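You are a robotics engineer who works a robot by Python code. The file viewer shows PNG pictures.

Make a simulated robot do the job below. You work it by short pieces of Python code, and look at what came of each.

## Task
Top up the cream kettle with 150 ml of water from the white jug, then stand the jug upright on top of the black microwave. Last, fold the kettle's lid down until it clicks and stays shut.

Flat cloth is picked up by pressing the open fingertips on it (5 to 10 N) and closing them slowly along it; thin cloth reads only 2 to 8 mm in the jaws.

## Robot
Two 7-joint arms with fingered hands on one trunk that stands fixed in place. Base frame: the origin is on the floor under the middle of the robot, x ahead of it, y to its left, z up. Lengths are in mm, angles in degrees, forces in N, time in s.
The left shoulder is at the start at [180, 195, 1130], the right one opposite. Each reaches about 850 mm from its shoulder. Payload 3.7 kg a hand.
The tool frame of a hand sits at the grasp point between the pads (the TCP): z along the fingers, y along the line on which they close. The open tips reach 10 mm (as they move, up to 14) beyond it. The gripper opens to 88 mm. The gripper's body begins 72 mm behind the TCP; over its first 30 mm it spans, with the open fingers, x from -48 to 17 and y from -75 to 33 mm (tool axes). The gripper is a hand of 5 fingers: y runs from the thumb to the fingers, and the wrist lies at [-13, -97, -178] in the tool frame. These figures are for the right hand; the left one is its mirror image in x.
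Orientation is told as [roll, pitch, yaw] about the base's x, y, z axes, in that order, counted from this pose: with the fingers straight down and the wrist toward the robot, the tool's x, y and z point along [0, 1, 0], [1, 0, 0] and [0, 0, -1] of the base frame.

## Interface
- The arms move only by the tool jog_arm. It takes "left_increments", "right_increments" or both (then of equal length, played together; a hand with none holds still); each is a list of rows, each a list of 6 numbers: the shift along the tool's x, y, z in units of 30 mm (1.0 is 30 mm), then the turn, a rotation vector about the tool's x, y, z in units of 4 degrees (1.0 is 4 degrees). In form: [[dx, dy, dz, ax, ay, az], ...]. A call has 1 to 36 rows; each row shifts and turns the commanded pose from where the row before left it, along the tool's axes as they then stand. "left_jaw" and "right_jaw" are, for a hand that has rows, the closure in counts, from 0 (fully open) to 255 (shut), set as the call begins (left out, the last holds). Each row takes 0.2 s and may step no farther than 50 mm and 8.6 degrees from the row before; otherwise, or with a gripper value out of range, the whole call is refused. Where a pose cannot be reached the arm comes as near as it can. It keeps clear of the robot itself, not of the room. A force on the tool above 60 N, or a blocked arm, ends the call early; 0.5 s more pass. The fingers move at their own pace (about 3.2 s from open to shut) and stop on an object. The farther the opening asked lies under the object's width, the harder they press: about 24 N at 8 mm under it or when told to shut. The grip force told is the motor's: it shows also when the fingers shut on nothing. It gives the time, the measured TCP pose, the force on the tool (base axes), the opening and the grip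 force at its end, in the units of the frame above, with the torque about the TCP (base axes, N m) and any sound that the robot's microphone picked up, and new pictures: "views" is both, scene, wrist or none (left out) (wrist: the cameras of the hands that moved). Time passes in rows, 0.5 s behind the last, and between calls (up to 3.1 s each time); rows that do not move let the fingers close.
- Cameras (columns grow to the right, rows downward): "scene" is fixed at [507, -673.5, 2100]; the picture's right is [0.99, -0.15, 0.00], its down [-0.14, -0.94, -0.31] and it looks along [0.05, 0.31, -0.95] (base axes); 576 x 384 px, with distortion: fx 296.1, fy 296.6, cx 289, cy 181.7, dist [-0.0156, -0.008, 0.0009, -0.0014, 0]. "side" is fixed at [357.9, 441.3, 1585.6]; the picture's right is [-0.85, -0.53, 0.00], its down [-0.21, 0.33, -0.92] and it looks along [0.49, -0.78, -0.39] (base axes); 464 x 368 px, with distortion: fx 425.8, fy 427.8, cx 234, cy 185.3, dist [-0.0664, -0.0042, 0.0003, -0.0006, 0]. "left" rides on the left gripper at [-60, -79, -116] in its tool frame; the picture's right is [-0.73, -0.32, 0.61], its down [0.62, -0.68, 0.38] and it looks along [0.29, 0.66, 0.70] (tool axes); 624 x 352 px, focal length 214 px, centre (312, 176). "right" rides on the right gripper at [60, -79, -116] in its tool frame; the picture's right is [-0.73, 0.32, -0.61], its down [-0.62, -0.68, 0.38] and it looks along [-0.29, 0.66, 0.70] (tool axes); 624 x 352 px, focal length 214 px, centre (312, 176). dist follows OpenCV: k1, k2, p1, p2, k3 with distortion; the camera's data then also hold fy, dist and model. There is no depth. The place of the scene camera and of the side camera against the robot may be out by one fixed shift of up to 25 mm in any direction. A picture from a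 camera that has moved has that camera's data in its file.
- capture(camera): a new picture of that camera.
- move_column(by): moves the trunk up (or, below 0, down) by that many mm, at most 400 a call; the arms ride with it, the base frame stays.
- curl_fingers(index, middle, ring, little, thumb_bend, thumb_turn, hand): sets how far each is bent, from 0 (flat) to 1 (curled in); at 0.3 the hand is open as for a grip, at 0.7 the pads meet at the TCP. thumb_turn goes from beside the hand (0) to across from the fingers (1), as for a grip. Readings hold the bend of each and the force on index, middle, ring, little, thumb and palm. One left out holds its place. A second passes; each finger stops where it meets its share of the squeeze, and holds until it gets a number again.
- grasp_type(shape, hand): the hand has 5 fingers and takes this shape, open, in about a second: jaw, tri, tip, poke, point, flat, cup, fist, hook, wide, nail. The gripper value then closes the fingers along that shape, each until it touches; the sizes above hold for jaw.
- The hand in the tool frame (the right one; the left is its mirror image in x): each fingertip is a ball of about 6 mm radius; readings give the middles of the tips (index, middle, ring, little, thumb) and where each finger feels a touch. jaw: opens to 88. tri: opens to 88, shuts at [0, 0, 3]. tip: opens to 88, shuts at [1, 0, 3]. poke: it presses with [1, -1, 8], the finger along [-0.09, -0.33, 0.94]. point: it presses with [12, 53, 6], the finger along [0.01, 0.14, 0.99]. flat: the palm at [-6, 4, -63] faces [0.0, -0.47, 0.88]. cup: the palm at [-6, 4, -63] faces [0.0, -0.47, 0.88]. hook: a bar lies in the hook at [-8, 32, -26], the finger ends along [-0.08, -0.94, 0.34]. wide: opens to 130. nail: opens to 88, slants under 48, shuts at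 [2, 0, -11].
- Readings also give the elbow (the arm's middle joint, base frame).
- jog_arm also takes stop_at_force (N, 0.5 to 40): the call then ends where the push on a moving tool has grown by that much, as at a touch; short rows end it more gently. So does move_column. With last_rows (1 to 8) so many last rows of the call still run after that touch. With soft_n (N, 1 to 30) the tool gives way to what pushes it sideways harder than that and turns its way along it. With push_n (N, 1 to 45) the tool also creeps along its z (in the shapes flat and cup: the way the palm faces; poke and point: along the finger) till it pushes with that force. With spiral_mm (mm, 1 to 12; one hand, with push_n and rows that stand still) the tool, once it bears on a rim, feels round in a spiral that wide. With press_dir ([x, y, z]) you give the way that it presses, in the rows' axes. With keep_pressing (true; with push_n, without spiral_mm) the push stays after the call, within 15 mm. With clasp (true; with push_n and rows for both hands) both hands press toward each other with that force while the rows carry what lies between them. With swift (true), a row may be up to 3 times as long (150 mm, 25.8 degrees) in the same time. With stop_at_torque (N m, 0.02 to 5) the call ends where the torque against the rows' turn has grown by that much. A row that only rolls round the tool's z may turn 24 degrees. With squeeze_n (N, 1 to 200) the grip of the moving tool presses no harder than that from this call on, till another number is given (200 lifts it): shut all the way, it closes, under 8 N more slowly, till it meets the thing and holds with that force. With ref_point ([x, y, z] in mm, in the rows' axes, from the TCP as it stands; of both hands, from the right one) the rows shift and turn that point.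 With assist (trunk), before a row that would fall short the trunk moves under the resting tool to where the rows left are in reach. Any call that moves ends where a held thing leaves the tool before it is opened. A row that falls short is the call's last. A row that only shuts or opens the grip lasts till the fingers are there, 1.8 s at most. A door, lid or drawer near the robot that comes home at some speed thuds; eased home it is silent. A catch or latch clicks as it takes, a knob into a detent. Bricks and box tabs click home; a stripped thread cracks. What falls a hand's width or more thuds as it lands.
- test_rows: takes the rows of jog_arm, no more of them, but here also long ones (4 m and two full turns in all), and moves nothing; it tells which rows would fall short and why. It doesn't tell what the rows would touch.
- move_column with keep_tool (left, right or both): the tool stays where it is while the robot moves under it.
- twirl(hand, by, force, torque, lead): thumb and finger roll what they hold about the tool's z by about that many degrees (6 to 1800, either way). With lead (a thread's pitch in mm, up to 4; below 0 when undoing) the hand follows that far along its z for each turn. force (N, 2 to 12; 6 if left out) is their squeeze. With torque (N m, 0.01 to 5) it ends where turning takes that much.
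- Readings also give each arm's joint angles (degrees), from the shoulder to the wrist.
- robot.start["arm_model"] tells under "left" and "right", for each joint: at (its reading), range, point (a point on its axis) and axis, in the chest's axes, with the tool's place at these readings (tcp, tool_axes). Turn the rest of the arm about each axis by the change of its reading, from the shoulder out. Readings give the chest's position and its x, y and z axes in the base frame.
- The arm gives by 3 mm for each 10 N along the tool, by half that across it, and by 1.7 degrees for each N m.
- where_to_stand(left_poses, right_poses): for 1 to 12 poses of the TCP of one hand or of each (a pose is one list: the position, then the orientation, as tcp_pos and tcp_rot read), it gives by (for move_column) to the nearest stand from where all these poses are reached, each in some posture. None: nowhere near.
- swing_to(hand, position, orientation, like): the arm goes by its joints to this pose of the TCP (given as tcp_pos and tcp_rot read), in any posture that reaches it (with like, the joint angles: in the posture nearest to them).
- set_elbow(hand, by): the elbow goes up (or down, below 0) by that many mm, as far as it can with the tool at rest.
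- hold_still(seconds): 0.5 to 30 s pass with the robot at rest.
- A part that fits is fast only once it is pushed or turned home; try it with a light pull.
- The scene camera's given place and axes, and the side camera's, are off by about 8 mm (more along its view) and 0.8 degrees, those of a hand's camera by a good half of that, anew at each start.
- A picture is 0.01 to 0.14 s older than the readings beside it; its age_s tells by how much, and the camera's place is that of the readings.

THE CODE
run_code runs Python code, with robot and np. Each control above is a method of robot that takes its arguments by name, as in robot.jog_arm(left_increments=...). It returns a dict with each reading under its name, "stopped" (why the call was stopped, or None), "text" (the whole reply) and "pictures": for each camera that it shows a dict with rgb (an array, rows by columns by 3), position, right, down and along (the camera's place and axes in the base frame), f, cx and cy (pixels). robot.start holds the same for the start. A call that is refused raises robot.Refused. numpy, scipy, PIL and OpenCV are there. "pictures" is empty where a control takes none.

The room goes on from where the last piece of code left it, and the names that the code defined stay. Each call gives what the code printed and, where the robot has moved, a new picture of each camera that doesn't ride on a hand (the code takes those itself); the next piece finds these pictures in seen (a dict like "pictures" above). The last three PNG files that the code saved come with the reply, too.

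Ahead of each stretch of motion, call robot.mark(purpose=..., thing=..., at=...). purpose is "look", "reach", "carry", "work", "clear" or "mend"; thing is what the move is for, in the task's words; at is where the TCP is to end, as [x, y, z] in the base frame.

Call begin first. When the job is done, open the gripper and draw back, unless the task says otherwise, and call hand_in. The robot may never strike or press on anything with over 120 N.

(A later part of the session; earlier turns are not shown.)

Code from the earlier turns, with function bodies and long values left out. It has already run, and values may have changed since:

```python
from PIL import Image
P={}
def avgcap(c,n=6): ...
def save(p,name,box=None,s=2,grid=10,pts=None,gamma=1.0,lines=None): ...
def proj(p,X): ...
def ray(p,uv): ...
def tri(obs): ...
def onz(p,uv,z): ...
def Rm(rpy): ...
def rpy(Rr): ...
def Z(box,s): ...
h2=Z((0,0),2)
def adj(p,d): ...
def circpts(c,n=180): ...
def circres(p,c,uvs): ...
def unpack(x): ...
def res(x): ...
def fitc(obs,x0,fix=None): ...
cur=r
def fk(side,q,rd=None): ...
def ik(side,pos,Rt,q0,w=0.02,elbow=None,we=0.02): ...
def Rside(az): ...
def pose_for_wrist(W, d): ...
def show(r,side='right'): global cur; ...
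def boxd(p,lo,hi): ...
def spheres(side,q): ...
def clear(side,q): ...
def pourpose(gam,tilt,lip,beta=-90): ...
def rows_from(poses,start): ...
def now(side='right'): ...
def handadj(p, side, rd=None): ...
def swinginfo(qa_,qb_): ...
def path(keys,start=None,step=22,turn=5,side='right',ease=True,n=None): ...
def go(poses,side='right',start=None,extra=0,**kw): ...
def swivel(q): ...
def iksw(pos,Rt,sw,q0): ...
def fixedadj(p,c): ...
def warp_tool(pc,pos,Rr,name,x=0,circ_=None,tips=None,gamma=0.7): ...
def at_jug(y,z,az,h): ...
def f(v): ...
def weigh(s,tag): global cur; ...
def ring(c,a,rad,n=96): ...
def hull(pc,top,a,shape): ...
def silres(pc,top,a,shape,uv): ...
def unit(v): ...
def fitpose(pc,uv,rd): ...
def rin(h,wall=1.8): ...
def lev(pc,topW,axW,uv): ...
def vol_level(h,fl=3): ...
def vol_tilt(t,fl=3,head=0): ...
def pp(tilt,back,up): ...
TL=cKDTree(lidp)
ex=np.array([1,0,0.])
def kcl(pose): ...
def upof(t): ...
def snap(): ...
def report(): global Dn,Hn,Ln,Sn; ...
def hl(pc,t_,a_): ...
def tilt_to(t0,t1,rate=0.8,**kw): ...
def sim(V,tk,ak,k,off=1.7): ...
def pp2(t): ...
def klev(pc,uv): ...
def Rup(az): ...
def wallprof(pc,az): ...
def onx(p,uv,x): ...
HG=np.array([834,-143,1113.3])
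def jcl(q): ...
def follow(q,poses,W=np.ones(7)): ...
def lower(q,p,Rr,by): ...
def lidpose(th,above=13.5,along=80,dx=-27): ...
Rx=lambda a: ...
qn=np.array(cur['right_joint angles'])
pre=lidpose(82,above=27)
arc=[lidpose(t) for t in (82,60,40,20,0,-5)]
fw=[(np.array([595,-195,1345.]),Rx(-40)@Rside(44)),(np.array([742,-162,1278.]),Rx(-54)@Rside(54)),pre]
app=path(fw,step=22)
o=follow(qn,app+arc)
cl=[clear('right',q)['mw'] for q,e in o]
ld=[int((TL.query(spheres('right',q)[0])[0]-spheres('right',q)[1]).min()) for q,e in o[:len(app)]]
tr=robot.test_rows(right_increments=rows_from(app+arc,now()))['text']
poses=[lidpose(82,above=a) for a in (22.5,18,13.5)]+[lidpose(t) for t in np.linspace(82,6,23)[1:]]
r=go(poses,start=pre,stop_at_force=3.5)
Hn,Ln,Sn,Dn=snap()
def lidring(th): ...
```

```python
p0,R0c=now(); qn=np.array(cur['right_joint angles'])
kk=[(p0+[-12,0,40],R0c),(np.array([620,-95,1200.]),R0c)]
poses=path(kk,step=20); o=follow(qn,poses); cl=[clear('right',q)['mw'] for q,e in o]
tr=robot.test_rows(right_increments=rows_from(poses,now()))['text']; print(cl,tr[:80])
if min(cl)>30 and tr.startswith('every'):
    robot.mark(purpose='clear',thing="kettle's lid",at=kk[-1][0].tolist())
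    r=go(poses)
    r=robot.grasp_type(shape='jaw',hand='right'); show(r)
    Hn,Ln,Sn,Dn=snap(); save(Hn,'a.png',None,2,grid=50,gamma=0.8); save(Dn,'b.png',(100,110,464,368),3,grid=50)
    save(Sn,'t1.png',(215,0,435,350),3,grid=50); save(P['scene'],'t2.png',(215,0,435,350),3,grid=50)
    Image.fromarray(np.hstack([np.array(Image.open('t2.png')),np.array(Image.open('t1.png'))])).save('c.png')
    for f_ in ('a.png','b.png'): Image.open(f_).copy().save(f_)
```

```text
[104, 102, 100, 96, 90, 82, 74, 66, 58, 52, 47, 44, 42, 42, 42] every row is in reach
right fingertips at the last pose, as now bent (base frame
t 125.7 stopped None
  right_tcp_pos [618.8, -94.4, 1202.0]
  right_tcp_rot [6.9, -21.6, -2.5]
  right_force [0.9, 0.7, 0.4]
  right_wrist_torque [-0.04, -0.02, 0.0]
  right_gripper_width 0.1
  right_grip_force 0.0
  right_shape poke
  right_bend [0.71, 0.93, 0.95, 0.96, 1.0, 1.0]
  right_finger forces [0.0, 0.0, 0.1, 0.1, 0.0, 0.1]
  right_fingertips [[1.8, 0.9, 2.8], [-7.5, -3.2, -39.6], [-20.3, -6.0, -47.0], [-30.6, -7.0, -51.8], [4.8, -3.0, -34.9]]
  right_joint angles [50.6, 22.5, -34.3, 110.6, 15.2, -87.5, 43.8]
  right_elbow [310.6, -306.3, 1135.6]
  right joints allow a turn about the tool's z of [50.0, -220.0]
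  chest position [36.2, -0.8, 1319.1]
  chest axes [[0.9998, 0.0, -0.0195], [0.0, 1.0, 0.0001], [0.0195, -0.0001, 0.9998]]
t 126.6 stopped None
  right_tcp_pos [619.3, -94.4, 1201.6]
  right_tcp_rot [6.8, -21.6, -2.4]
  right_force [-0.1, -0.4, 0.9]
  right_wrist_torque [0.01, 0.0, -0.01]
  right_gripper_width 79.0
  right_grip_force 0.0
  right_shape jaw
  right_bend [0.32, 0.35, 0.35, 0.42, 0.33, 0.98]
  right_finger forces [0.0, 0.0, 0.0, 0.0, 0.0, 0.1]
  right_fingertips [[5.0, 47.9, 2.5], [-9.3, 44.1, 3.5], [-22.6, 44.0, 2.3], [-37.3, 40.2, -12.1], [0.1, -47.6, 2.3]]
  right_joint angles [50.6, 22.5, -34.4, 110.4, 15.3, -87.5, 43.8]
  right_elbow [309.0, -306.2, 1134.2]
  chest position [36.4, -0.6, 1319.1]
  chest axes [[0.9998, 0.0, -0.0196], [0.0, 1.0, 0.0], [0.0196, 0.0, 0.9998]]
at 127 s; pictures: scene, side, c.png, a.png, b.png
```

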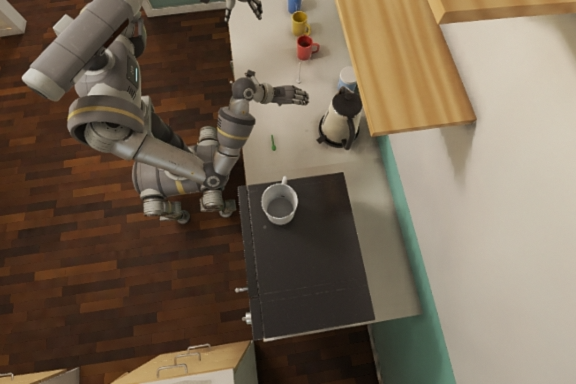

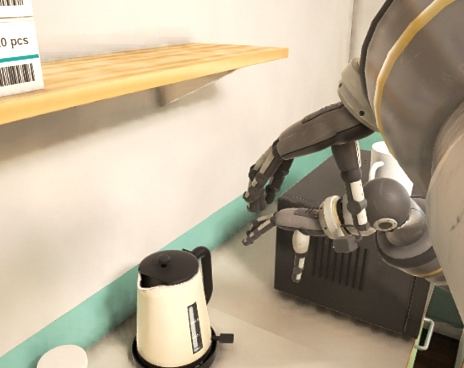

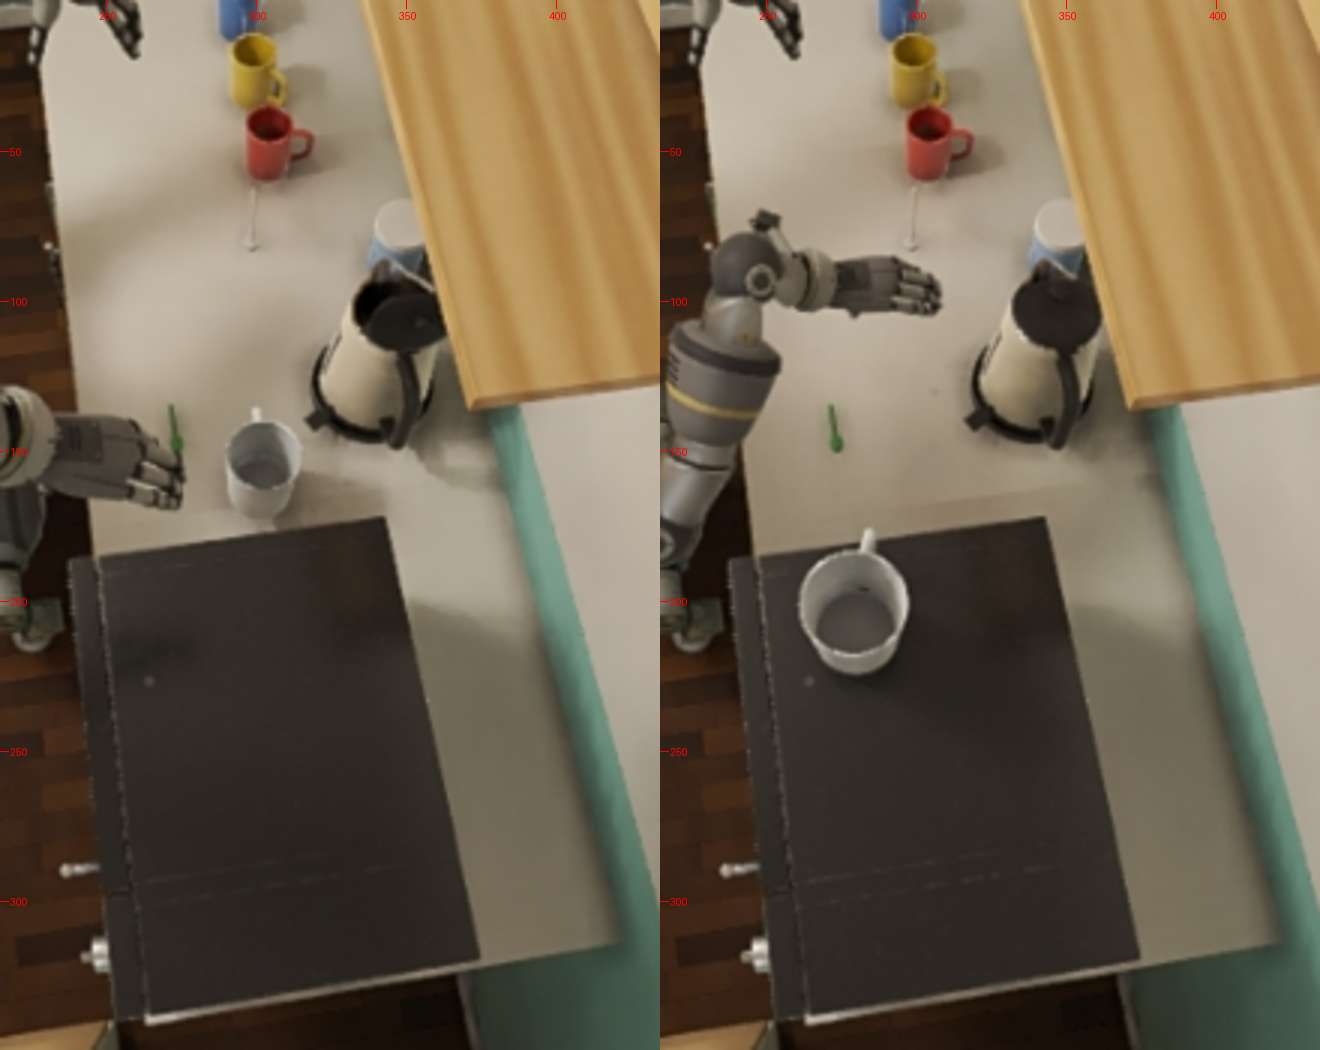

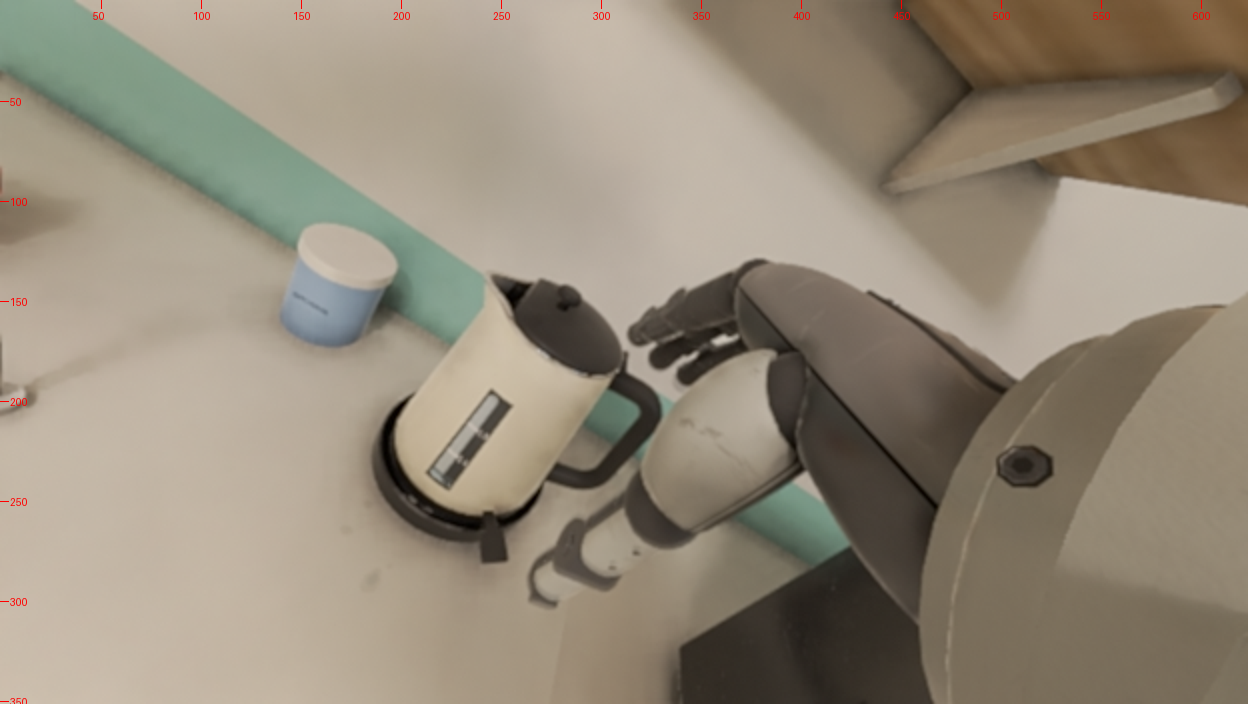

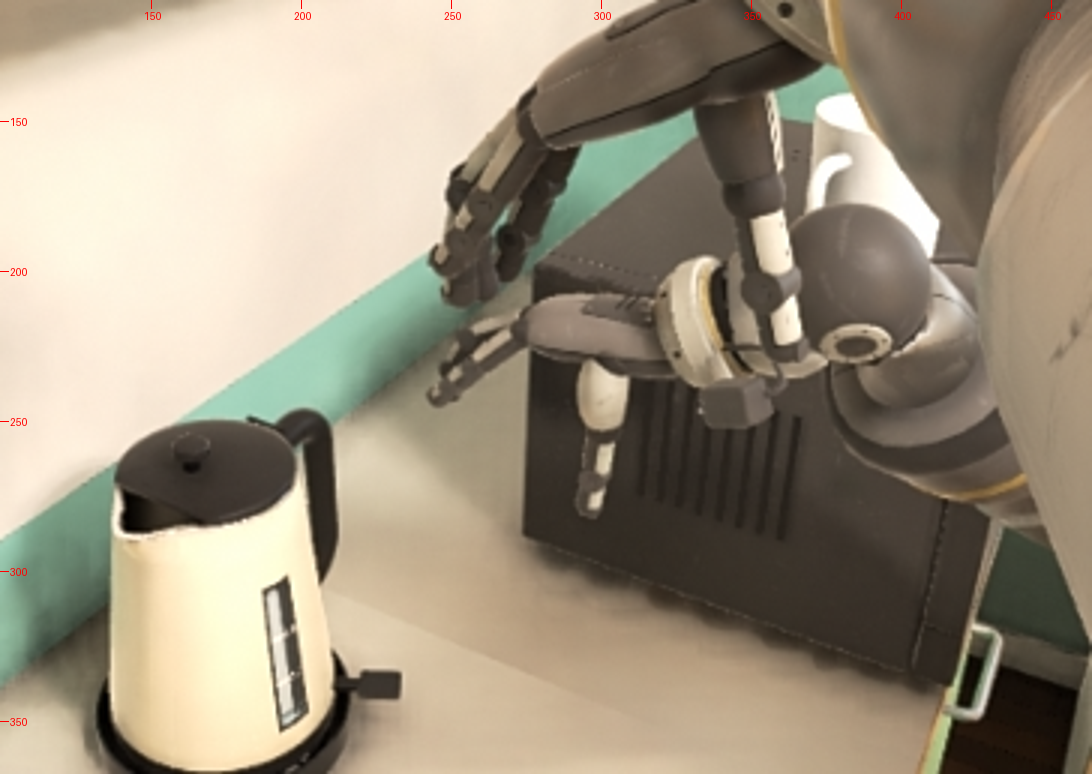

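Request:
hand_in()

```text
Handed in.
```

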